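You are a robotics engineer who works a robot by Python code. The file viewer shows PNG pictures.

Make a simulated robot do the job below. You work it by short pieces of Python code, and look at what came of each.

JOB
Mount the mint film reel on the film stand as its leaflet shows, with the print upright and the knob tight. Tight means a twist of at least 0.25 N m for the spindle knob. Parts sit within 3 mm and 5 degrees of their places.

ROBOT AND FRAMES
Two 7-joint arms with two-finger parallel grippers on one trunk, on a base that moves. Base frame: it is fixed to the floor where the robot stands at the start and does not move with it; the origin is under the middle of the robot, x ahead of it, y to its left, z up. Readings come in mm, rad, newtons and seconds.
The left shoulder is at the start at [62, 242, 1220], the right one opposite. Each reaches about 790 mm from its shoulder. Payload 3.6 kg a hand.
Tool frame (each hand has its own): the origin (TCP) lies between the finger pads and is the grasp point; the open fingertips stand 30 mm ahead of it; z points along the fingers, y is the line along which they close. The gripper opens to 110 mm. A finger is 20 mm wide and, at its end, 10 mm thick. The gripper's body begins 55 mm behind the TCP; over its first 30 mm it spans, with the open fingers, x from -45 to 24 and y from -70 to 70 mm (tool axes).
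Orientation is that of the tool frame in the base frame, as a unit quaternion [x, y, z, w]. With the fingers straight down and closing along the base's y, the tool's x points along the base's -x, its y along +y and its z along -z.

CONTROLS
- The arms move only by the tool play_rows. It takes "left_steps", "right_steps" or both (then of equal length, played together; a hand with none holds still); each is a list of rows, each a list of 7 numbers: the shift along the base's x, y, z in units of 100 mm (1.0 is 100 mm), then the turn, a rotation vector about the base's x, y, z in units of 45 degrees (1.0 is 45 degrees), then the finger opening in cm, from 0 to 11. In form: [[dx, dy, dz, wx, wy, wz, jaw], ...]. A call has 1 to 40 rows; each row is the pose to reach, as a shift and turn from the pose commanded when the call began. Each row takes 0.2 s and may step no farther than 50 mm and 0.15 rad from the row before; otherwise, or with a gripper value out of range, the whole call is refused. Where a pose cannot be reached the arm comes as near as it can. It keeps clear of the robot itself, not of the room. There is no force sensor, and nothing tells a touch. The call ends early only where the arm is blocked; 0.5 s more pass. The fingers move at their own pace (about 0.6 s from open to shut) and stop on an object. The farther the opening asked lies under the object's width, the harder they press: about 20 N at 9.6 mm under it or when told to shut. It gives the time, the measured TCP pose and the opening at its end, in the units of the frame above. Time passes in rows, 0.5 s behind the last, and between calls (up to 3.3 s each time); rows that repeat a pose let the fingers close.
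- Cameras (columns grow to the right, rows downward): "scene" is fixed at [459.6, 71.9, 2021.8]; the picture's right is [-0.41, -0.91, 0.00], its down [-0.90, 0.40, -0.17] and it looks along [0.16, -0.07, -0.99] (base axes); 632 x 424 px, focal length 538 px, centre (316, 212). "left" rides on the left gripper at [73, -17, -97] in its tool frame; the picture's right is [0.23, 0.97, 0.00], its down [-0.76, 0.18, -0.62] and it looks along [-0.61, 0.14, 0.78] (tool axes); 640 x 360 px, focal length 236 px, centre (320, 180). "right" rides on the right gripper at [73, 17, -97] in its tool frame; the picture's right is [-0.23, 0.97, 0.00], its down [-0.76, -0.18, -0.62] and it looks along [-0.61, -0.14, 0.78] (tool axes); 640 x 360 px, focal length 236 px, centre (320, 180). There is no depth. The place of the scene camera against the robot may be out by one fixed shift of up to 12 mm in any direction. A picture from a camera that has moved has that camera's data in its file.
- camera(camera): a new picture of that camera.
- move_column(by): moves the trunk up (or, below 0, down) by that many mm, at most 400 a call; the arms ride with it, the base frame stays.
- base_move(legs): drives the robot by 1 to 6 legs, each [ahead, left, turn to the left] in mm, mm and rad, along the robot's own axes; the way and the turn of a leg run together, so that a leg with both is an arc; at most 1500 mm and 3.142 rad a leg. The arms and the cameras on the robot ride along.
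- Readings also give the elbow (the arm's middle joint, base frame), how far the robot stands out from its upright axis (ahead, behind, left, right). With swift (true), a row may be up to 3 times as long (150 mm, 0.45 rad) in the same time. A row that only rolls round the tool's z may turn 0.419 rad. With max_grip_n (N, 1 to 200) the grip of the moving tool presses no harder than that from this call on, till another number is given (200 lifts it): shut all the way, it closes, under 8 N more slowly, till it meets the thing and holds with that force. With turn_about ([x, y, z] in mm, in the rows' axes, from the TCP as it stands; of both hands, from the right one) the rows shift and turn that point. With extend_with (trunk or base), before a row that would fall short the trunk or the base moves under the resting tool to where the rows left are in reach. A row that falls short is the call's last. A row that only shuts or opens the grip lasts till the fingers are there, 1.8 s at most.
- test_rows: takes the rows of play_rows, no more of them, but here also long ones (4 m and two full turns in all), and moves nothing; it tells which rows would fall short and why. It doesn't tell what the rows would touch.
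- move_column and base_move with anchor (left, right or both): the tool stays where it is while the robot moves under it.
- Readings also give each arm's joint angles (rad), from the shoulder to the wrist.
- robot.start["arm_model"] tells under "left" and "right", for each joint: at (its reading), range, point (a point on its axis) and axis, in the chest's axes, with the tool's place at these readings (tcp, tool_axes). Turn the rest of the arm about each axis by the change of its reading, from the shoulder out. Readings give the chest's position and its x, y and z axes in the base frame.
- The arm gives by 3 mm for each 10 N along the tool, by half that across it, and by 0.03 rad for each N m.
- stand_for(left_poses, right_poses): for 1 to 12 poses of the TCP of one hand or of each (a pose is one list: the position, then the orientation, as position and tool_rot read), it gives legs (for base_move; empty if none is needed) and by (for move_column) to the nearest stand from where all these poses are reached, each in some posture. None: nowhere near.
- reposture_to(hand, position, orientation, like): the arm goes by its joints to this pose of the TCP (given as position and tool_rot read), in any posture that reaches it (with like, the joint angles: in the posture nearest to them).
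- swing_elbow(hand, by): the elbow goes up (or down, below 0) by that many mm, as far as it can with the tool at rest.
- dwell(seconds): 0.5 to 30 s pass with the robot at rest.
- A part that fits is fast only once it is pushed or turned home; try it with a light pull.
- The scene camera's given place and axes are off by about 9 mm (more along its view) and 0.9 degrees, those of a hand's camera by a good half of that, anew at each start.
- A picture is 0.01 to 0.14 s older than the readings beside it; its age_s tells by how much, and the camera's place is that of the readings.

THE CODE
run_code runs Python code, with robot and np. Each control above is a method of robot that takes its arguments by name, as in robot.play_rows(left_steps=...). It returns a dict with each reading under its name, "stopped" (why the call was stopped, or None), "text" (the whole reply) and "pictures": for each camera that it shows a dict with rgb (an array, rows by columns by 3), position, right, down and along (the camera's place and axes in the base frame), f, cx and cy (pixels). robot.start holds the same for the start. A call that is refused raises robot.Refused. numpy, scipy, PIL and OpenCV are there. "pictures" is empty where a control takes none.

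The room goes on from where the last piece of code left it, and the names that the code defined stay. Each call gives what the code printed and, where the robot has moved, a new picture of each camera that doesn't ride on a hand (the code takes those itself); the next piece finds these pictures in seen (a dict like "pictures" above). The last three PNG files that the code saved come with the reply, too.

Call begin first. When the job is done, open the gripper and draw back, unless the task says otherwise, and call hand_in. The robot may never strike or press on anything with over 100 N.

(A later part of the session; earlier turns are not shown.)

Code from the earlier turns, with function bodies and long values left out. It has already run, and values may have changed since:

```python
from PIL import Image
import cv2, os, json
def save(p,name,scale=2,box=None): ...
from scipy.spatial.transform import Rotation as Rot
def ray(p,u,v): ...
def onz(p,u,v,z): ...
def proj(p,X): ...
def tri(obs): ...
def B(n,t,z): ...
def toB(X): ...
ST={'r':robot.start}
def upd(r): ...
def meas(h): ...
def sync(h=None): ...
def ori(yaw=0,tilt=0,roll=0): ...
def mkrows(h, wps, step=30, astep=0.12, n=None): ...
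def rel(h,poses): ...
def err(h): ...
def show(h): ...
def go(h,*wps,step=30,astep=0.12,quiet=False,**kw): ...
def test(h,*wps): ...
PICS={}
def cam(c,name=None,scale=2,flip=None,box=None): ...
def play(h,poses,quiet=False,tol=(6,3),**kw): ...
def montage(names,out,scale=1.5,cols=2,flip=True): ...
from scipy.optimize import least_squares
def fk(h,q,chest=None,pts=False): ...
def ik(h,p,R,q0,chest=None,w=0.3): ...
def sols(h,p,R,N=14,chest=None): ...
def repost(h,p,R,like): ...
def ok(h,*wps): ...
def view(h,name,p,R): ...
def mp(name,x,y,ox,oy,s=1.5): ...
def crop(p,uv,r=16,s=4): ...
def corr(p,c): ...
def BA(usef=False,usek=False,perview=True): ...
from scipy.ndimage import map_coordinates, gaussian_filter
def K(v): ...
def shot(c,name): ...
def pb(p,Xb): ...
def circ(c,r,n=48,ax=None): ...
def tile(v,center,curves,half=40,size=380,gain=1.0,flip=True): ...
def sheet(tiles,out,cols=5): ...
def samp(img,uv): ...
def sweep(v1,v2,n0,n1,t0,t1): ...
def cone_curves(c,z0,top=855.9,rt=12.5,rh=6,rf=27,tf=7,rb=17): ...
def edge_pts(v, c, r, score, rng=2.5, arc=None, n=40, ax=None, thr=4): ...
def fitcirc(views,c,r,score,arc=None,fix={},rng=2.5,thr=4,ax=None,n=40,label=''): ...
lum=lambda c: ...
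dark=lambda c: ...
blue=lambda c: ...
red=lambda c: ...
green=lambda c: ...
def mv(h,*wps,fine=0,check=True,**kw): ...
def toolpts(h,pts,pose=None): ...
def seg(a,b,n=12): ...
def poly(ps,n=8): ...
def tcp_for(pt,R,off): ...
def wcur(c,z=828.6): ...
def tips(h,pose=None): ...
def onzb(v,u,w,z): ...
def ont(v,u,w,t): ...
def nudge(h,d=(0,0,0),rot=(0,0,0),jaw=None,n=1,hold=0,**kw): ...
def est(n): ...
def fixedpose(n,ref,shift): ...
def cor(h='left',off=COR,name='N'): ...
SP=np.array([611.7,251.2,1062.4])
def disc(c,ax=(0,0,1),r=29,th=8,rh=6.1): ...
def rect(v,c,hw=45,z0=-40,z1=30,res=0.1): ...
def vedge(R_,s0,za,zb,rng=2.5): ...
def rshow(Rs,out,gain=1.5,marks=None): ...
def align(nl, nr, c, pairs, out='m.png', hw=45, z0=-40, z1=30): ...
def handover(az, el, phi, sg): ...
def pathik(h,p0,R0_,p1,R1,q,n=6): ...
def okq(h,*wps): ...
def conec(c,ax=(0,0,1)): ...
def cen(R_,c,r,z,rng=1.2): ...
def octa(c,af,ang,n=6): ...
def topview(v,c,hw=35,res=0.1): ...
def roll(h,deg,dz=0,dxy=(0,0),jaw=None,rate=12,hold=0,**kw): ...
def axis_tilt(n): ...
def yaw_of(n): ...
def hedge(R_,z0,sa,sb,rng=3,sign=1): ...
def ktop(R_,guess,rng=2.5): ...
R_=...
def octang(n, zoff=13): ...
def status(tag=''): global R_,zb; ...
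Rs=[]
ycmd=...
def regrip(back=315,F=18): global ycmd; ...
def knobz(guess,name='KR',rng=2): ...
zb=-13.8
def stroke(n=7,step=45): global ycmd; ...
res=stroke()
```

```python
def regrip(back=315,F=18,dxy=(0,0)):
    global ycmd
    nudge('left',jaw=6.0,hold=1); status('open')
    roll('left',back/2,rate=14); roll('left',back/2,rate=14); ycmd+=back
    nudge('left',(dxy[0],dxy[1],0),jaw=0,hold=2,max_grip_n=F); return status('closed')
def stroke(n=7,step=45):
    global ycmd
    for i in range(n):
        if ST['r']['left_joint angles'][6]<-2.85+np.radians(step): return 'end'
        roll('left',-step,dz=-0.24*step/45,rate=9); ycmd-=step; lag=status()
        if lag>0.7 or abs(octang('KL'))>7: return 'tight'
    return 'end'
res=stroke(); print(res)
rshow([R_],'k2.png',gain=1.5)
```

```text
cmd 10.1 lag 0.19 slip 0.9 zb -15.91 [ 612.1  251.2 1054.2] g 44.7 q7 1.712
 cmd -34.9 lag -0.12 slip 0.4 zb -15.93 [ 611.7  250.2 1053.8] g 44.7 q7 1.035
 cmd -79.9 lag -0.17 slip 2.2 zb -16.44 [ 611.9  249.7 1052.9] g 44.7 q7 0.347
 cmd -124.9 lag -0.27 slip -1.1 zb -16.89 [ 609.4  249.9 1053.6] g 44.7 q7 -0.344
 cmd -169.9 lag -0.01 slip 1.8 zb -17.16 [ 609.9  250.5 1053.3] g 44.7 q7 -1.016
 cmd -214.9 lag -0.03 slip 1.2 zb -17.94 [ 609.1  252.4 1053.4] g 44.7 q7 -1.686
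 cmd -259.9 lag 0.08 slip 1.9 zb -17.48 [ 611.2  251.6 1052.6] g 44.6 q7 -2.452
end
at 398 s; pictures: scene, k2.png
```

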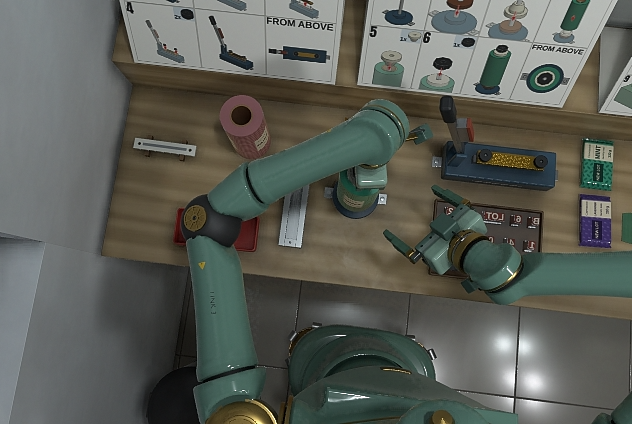

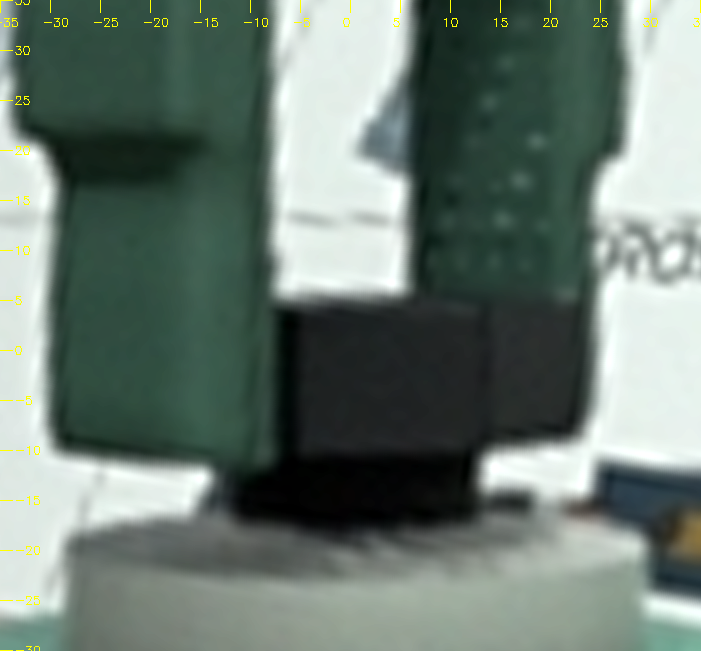

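```python
regrip(dxy=(-0.5,-0.8))
res=stroke(14,22.5); print(res)
rshow([R_],'k2.png',gain=1.5)
```

```text
open cmd -259.9 lag 0.01 slip 1.8 zb -17.55 [ 612.1  252.  1051.6] g 59.6 q7 -2.456
closed cmd 55.1 lag 0.33 slip 1.3 zb -17.38 [ 611.3  250.6 1053.5] g 45.0 q7 2.398
 cmd 32.6 lag 0.30 slip 1.4 zb -17.63 [ 611.4  250.8 1053.1] g 45.0 q7 2.068
 cmd 10.1 lag 0.30 slip 1.3 zb -17.64 [ 611.3  251.2 1054.2] g 45.0 q7 1.735
 cmd -12.4 lag 0.17 slip 1.3 zb -17.80 [ 610.6  251.2 1052.7] g 44.7 q7 1.393
 cmd -34.9 lag 0.25 slip 1.1 zb -17.86 [ 610.7  251.2 1052.5] g 45.2 q7 1.051
 cmd -57.4 lag 0.44 slip 1.7 zb -17.90 [ 610.8  251.2 1052.3] g 45.2 q7 0.707
 cmd -79.9 lag 0.20 slip 2.7 zb -18.00 [ 610.7  251.6 1051.8] g 44.9 q7 0.354
 cmd -102.4 lag 0.15 slip 1.4 zb -18.31 [ 611.   250.7 1051.7] g 44.9 q7 0.009
 cmd -124.9 lag 0.16 slip -0.9 zb -18.21 [ 611.5  251.  1052. ] g 44.9 q7 -0.337
 cmd -147.4 lag -0.14 slip 0.4 zb -18.35 [ 611.6  250.6 1052. ] g 44.9 q7 -0.682
 cmd -169.9 lag 0.12 slip 0.0 zb -18.76 [ 610.9  251.2 1051.4] g 44.9 q7 -1.004
 cmd -192.4 lag 0.11 slip 0.6 zb -18.87 [ 611.   250.8 1051.1] g 44.9 q7 -1.333
 cmd -214.9 lag 0.06 slip 1.0 zb -18.76 [ 610.7  251.1 1050.9] g 44.9 q7 -1.686
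 cmd -237.4 lag -0.03 slip 1.2 zb -19.11 [ 610.3  251.4 1051. ] g 44.9 q7 -2.089
 cmd -259.9 lag 0.37 slip 1.3 zb -19.00 [ 610.3  250.6 1051. ] g 44.9 q7 -2.445
end
at 419 s; pictures: scene, k2.png
```

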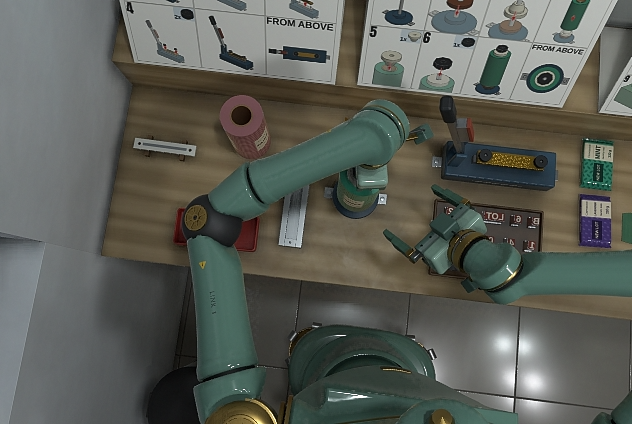

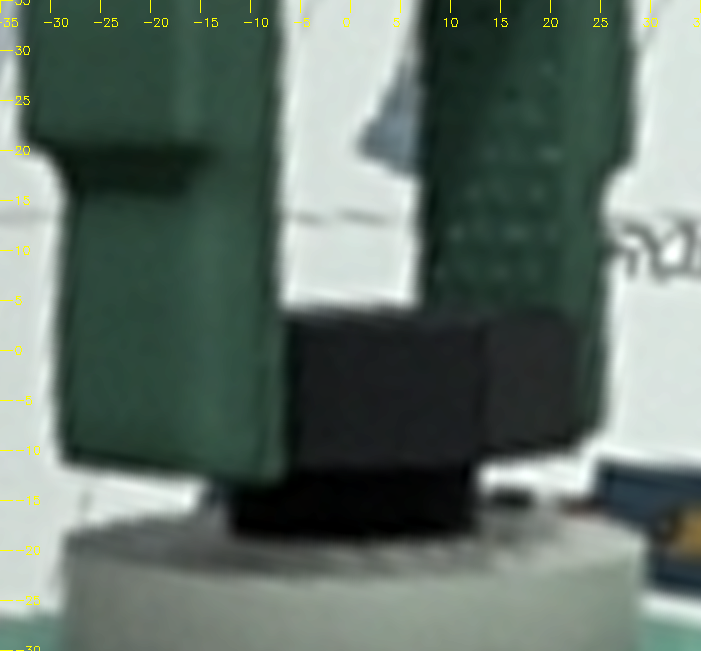

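```python
regrip()
def stroke(n=7,step=45,lim=0.7):
    global ycmd
    for i in range(n):
        if ST['r']['left_joint angles'][6]<-2.85+np.radians(step): return 'end'
        roll('left',-step,dz=-0.24*step/45,rate=5); ycmd-=step; lag=status()
        if lag>lim or abs(octang('KL'))>7: return 'tight'
    return 'end'
res=stroke(20,10,0.65); print(res)
rshow([R_],'k2.png',gain=1.5)
```

```text
open cmd -259.9 lag 0.30 slip 1.4 zb -19.06 [ 609.9  250.4 1050.5] g 59.8 q7 -2.443
closed cmd 55.1 lag 0.13 slip 1.3 zb -19.10 [ 611.1  250.4 1051.6] g 44.7 q7 2.409
 cmd 45.1 lag 0.01 slip 1.4 zb -19.12 [ 610.8  250.5 1051.2] g 44.7 q7 2.262
 cmd 35.1 lag 0.18 slip 1.2 zb -19.20 [ 611.1  250.7 1051.1] g 44.7 q7 2.115
 cmd 25.1 lag 0.11 slip 1.1 zb -19.19 [ 611.   250.5 1051.2] g 44.7 q7 1.965
 cmd 15.1 lag 0.15 slip 1.3 zb -19.32 [ 611.   251.1 1051.1] g 44.7 q7 1.813
 cmd 5.1 lag 0.16 slip 1.2 zb -19.21 [ 610.5  250.3 1051. ] g 44.7 q7 1.667
 cmd -4.9 lag 0.11 slip 1.0 zb -19.30 [ 610.4  250.7 1051.5] g 44.7 q7 1.513
 cmd -14.9 lag 0.43 slip 1.3 zb -19.39 [ 611.2  250.8 1050.8] g 44.7 q7 1.365
 cmd -24.9 lag 0.01 slip 1.3 zb -19.60 [ 611.7  251.2 1051. ] g 44.7 q7 1.206
 cmd -34.9 lag 0.16 slip 1.1 zb -19.58 [ 611.2  251.3 1050.6] g 44.7 q7 1.054
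 cmd -44.9 lag 0.29 slip 2.0 zb -19.57 [ 611.4  251.6 1050.8] g 44.7 q7 0.902
 cmd -54.9 lag 0.31 slip 1.7 zb -19.71 [ 611.4  251.  1050.7] g 44.7 q7 0.749
 cmd -64.9 lag 0.25 slip 0.6 zb -19.76 [ 611.5  251.7 1051.3] g 44.7 q7 0.595
 cmd -74.9 lag 0.27 slip 0.2 zb -19.92 [ 609.6  250.9 1050.8] g 44.7 q7 0.44
 cmd -84.9 lag 0.36 slip 2.1 zb -19.89 [ 610.3  250.9 1050.8] g 44.7 q7 0.288
 cmd -94.9 lag 0.40 slip 1.5 zb -19.84 [ 610.3  251.4 1050.8] g 44.7 q7 0.136
 cmd -104.9 lag 0.58 slip 4.9 zb -19.91 [ 610.7  251.5 1050.4] g 44.7 q7 -0.017
 cmd -114.9 lag 0.44 slip 2.6 zb -19.92 [ 610.2  250.7 1050.9] g 44.7 q7 -0.171
 cmd -124.9 lag 0.65 slip 0.5 zb -19.94 [ 611.2  251.6 1050. ] g 44.7 q7 -0.319
 cmd -134.9 lag 0.55 slip 1.9 zb -20.11 [ 611.5  251.5 1051. ] g 44.7 q7 -0.475
 cmd -144.9 lag 0.92 slip 2.0 zb -20.04 [ 610.8  251.  1050.2] g 44.7 q7 -0.621
tight
at 441 s; pictures: scene, k2.png
```

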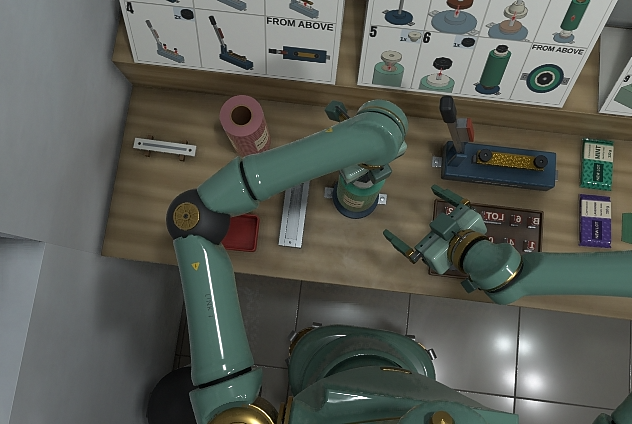

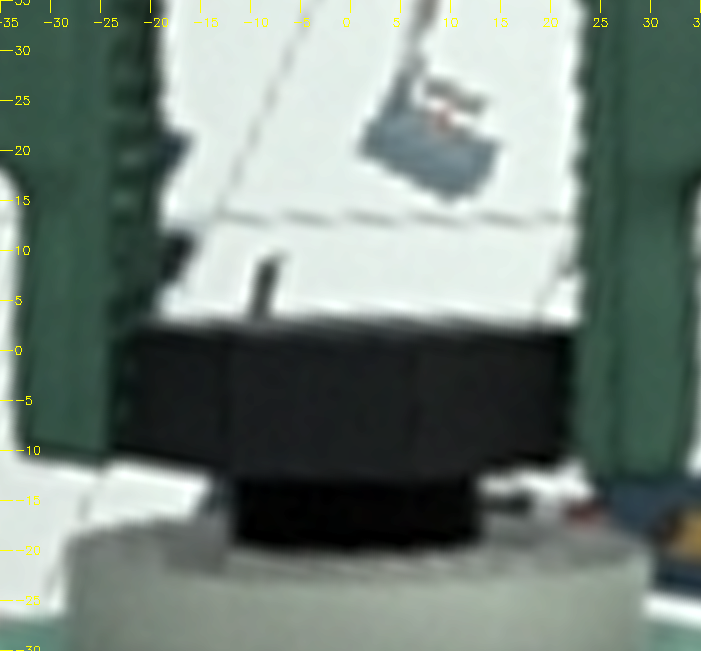

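```python
def relrot(n1,n2):
    p=K(n1); g1,g2=[cv2.cvtColor(PICS[n]['rgb'],cv2.COLOR_RGB2GRAY) for n in (n1,n2)]
    m=np.zeros(g1.shape,np.uint8); m[4:215,4:636]=255
    cv2.fillPoly(m,[np.array([[130,250],[215,110],[270,95],[370,95],[430,140],[490,290]],np.int32)],0); m[195:,:130]=0
    pts=cv2.goodFeaturesToTrack(g1,200,0.02,6,mask=m)
    q,st,er=cv2.calcOpticalFlowPyrLK(g1,g2,pts,None,winSize=(15,15),maxLevel=2,criteria=(3,50,0.001))
    pts=pts[st[:,0]==1,0]+.5; q=q[st[:,0]==1,0]+.5; X=[]
    for u,v in pts:
        o,d=ray(p,u,v); L=(822-o[2])/d[2] if d[2]<-0.2 else 600; P_=toB(o+d*L)
        if P_[0]<406: L=-o[2]/d[2] if d[2]<-0.2 else 900
        if P_[0]>815: L*=0.8
        X.append(o+d*min(L,1500))
    X=np.array(X); a0=est(n1)[0]
    def f(x):
        Rm=Rot.from_rotvec(x[:3]).as_matrix(); pp=dict(p); pp['position']=a0+Rm@(p['position']-a0)+x[3:]
        for k in ['right','down','along']: pp[k]=Rm@p[k]
        return np.r_[np.ravel(proj(pp,X)-q)/0.1,x[3:]/0.7]
    s=least_squares(f,np.zeros(6),loss='cauchy',x_scale=[.001]*3+[1]*3)
    print('  turn deg',np.degrees(toB(s.x[:3])).round(3),'shift',toB(s.x[3:]).round(2),'n',len(X),'med px',(np.median(np.abs(s.fun[:-3]))*.1).round(3))
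    return s.x[2]
def twist():
    shot('left','Q1'); q1=ST['r']['left_joint angles'][6]
    nudge('left',jaw=5.6,hold=2); shot('left','Q2')
    rz=relrot('Q1','Q2'); print('  readings: %.2f deg, q7 %.3f'%(yaw_of('Q2')-yaw_of('Q1'),ST['r']['left_joint angles'][6]-q1),' twist by pictures %.2f N m'%(-rz/0.03))
    return -rz/0.03
twist(); status('open'); montage(['Q1','Q2'],'k1.png')
```

```text
turn deg [ 0.001 -0.021 -0.703] shift [ 0.62 -1.45 -0.37] n 112 med px 0.165
  readings: -0.78 deg, q7 -0.011  twist by pictures 0.41 N m
open cmd -144.9 lag 0.15 slip 2.8 zb -19.85 [ 612.   250.8 1049.1] g 56.5 q7 -0.632
at 442 s; pictures: scene, k1.png
```

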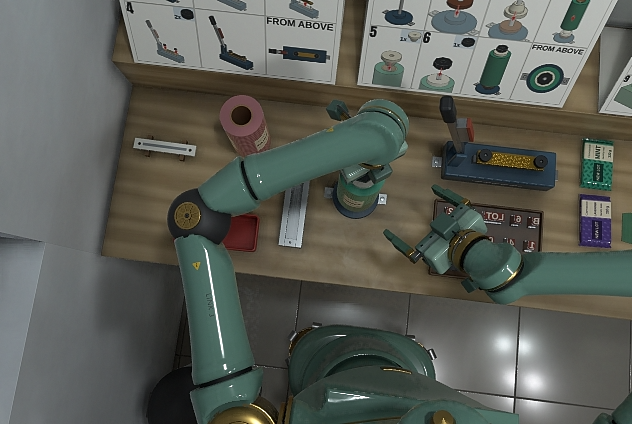

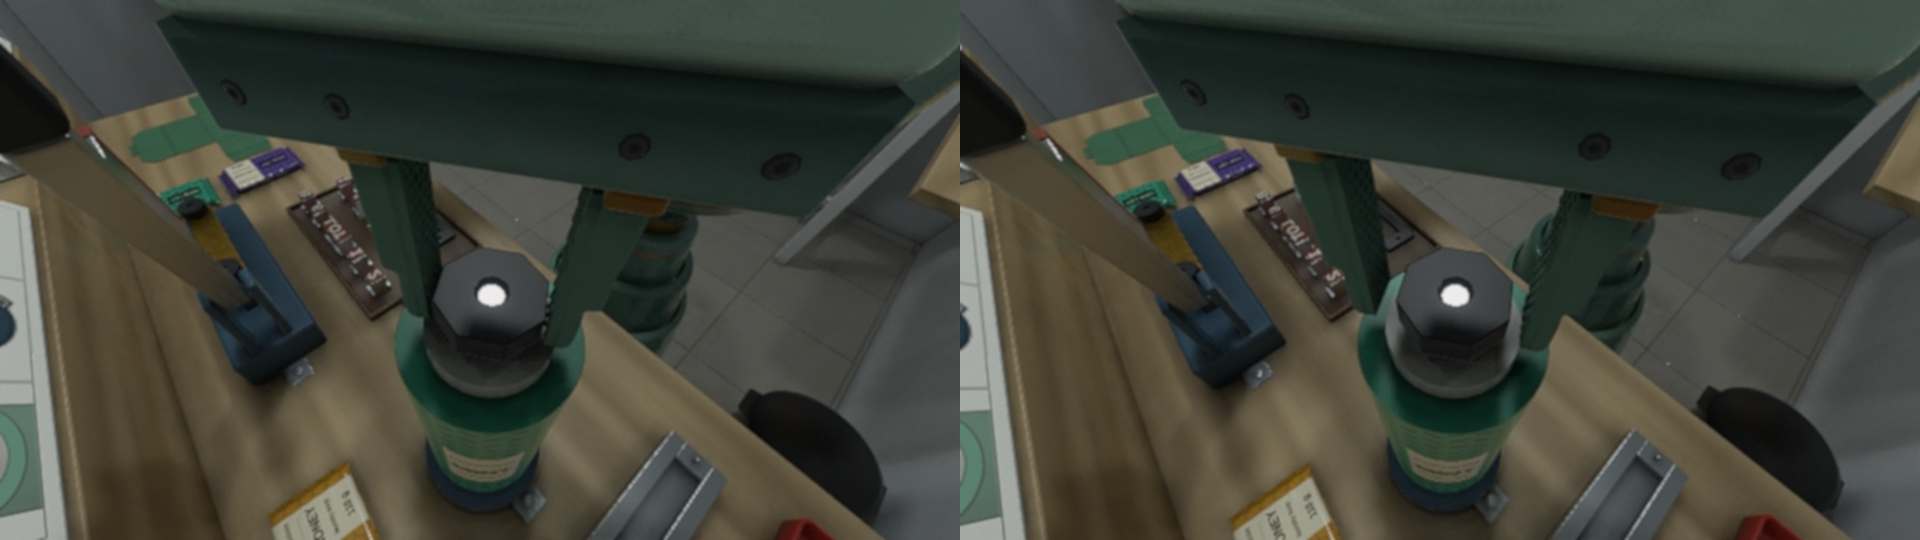

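```python
nudge('left',(-0.5,0.9,0.3),jaw=0,hold=2,max_grip_n=18); shot('left','Q3'); status('closed')
roll('left',-8,rate=3); ycmd-=8; status()
roll('left',-8,rate=3); ycmd-=8; status()
tq=twist(); status('open')
```

```text
closed cmd -144.9 lag 0.25 slip 2.4 zb -19.67 [ 611.5  251.1 1049.1] g 44.5 q7 -0.63
 cmd -152.9 lag 0.82 slip 6.5 zb -19.87 [ 611.8  251.2 1049.4] g 44.2 q7 -0.747
 cmd -160.9 lag 0.69 slip 6.5 zb -20.28 [ 611.6  250.5 1048.6] g 44.2 q7 -0.85
  turn deg [-0.034  0.038 -0.744] shift [-0.35  0.27 -0.21] n 112 med px 0.295
  readings: -0.55 deg, q7 -0.009  twist by pictures 0.43 N m
open cmd -160.9 lag 0.14 slip 6.9 zb -19.87 [ 611.6  251.1 1048.3] g 56.0 q7 -0.859
at 445 s; pictures: scene
```

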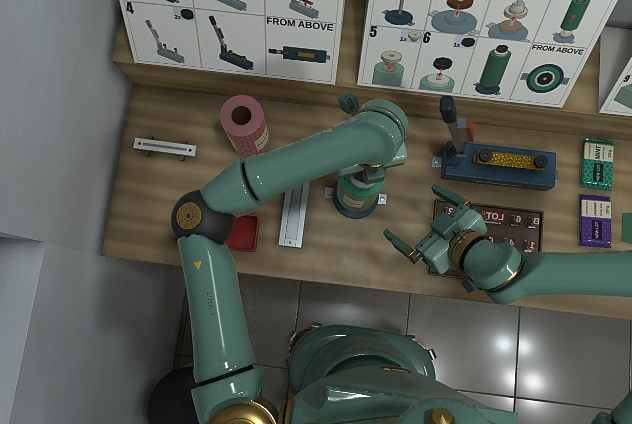

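```python
nudge('left',jaw=8,hold=1); nudge('left',(0,0,70),n=4)
roll('left',120,rate=12)
mv('left',([560,370,1150],ori(-45,15),11),([545,400,1060],ori(-55,30)),step=25)
mv('right',([515,90,1060],ori(55,35)),([505,70,1020],ori(55,35)))
upd(robot.dwell(seconds=2))
shot('left','F1'); shot('right','F1r'); shot('scene','F1s')
rshow([rect(n,[SP[0],SP[1],822],hw=70,z0=-25,z1=265,res=0.25) for n in ['F1','F1r']],'f1.png',gain=1.3)
montage(['F1','F1r'],'f2.png')
```

```text
left pos [ 545.1  402.8 1060.8] err [0.1 2.8 0.8] [-0.12 -0.47 -0.15] grip 109.9 q [1.813, 1.316, -1.691, 2.162, 1.995, -1.208, 0.188] elb [ 275.  676. 1230.]
right pos [ 504.3   71.3 1017.8] err [-0.7  1.3 -2.2] [ 0.36 -0.13  0.09] grip 109.9 q [2.187, 0.614, -2.278, 2.349, 1.126, -0.681, 1.267] elb [ 418. -265. 1326.]
at 455 s; pictures: scene, f1.png, f2.png
```

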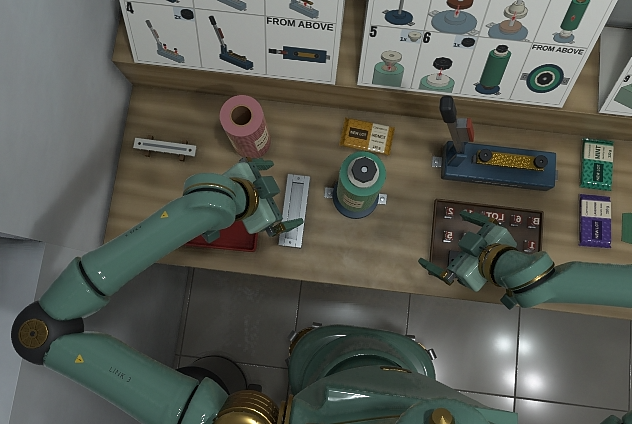

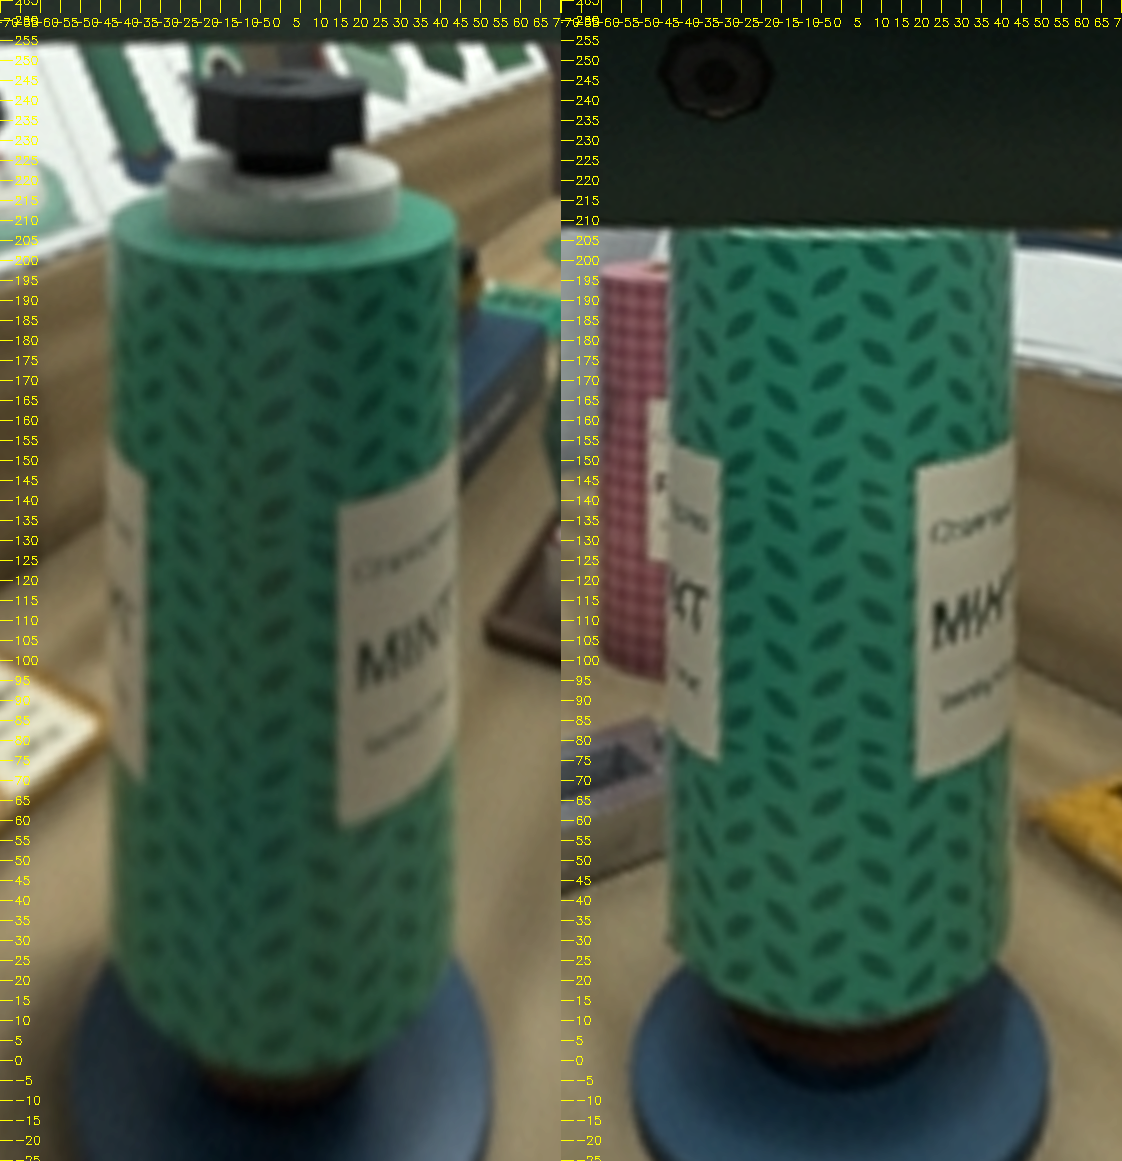

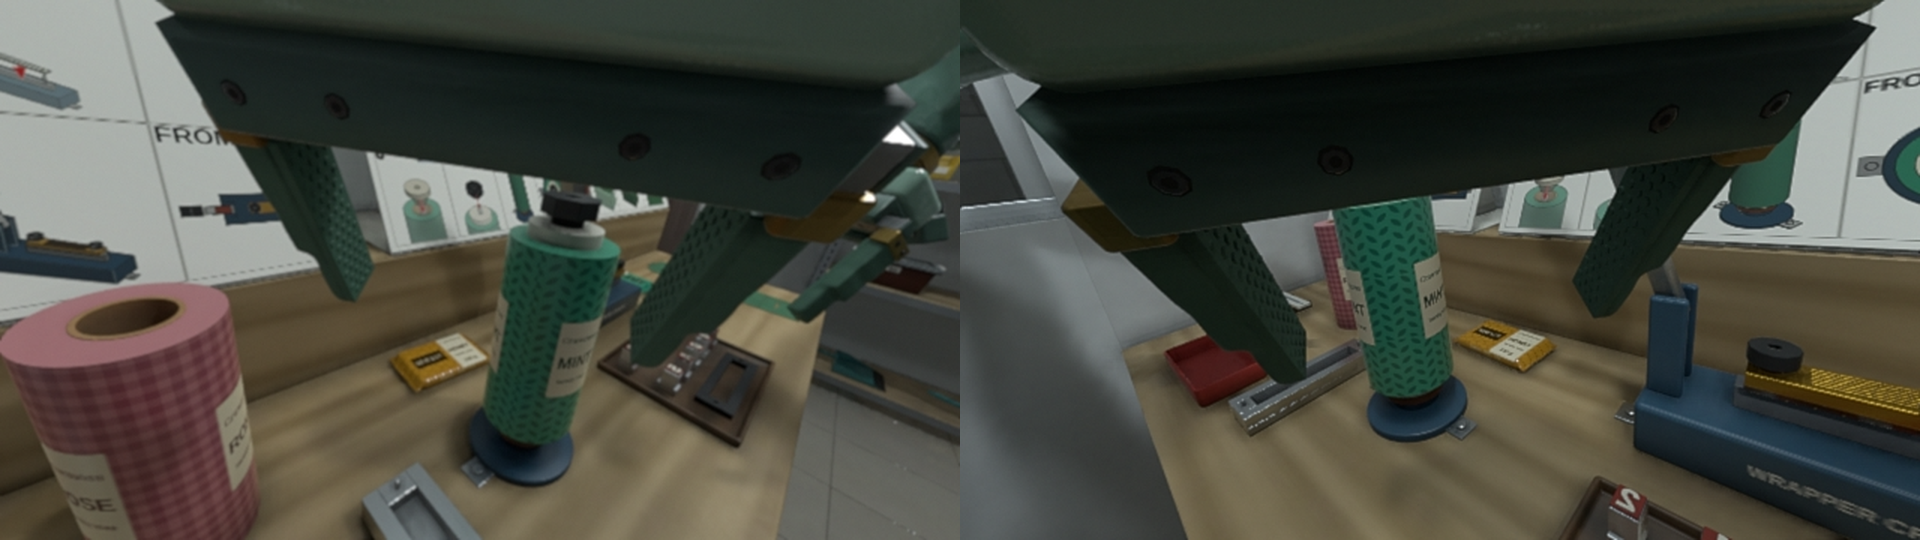

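```python
mv('left',([520,430,1180],ori(-20,10),11))
mv('right',([490,-60,1170],ori(45,12),11))
r=upd(robot.base_move(legs=[[-130,0,0]])); print(r['stopped'])
upd(robot.dwell(seconds=2)); shot('scene','F2s')
A_=Image.fromarray(PICS['S']['rgb']).crop((85,70,632,310)).resize((1641,720),Image.LANCZOS); B_=Image.fromarray(PICS['F2s']['rgb']).crop((85,70,632,310)).resize((1641,720),Image.LANCZOS)
M=Image.new('RGB',(1641,1440)); M.paste(A_,(0,0)); M.paste(B_,(0,720)); M.save('f3.png')
```

```text
left pos [ 518.1  424.7 1178.5] err [-1.9 -5.3 -1.5] [-0.21  0.29  0.18] grip 109.9 q [2.286, 1.131, -1.765, 2.077, 2.51, -1.965, 1.243] elb [ 303.  653. 1303.]
right pos [ 489.8  -61.2 1170.1] err [-0.2 -1.2  0.1] [-0.24  0.36  0.04] grip 109.9 q [2.576, 0.929, -2.094, 2.21, 2.478, -1.522, 0.787] elb [ 314. -336. 1368.]
None
at 463 s; pictures: scene, f3.png
```

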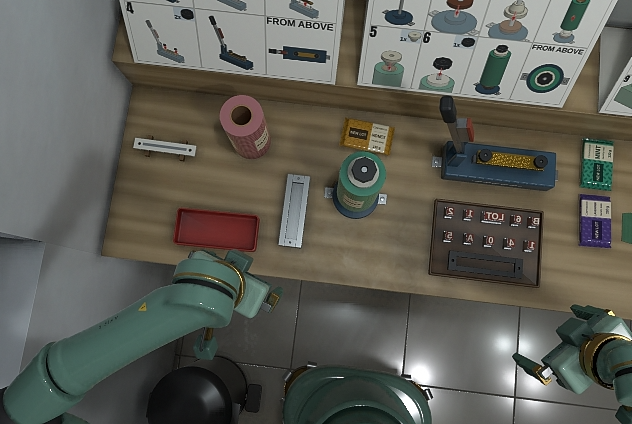

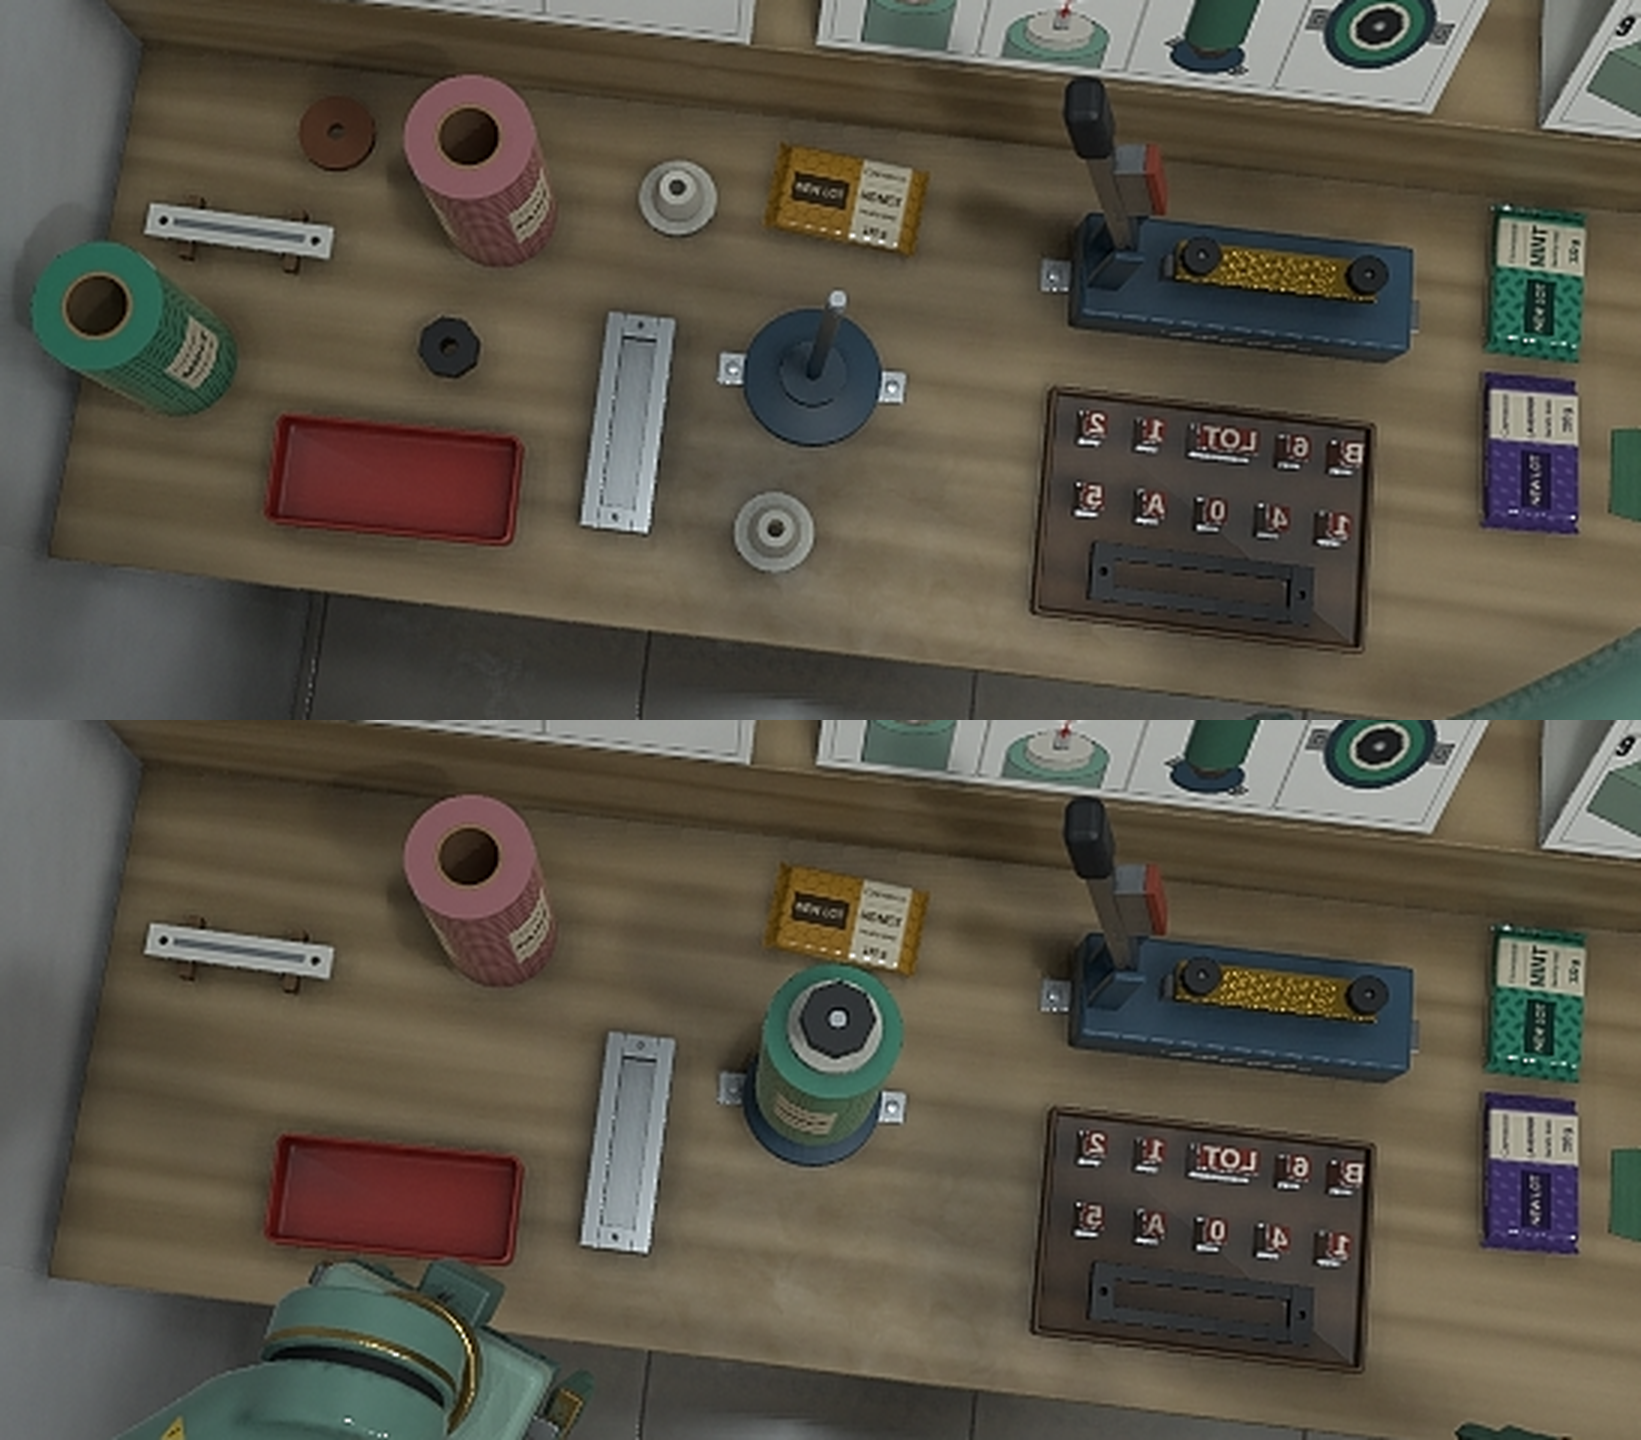

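Request:
hand_in()

```text
Handed in.
```

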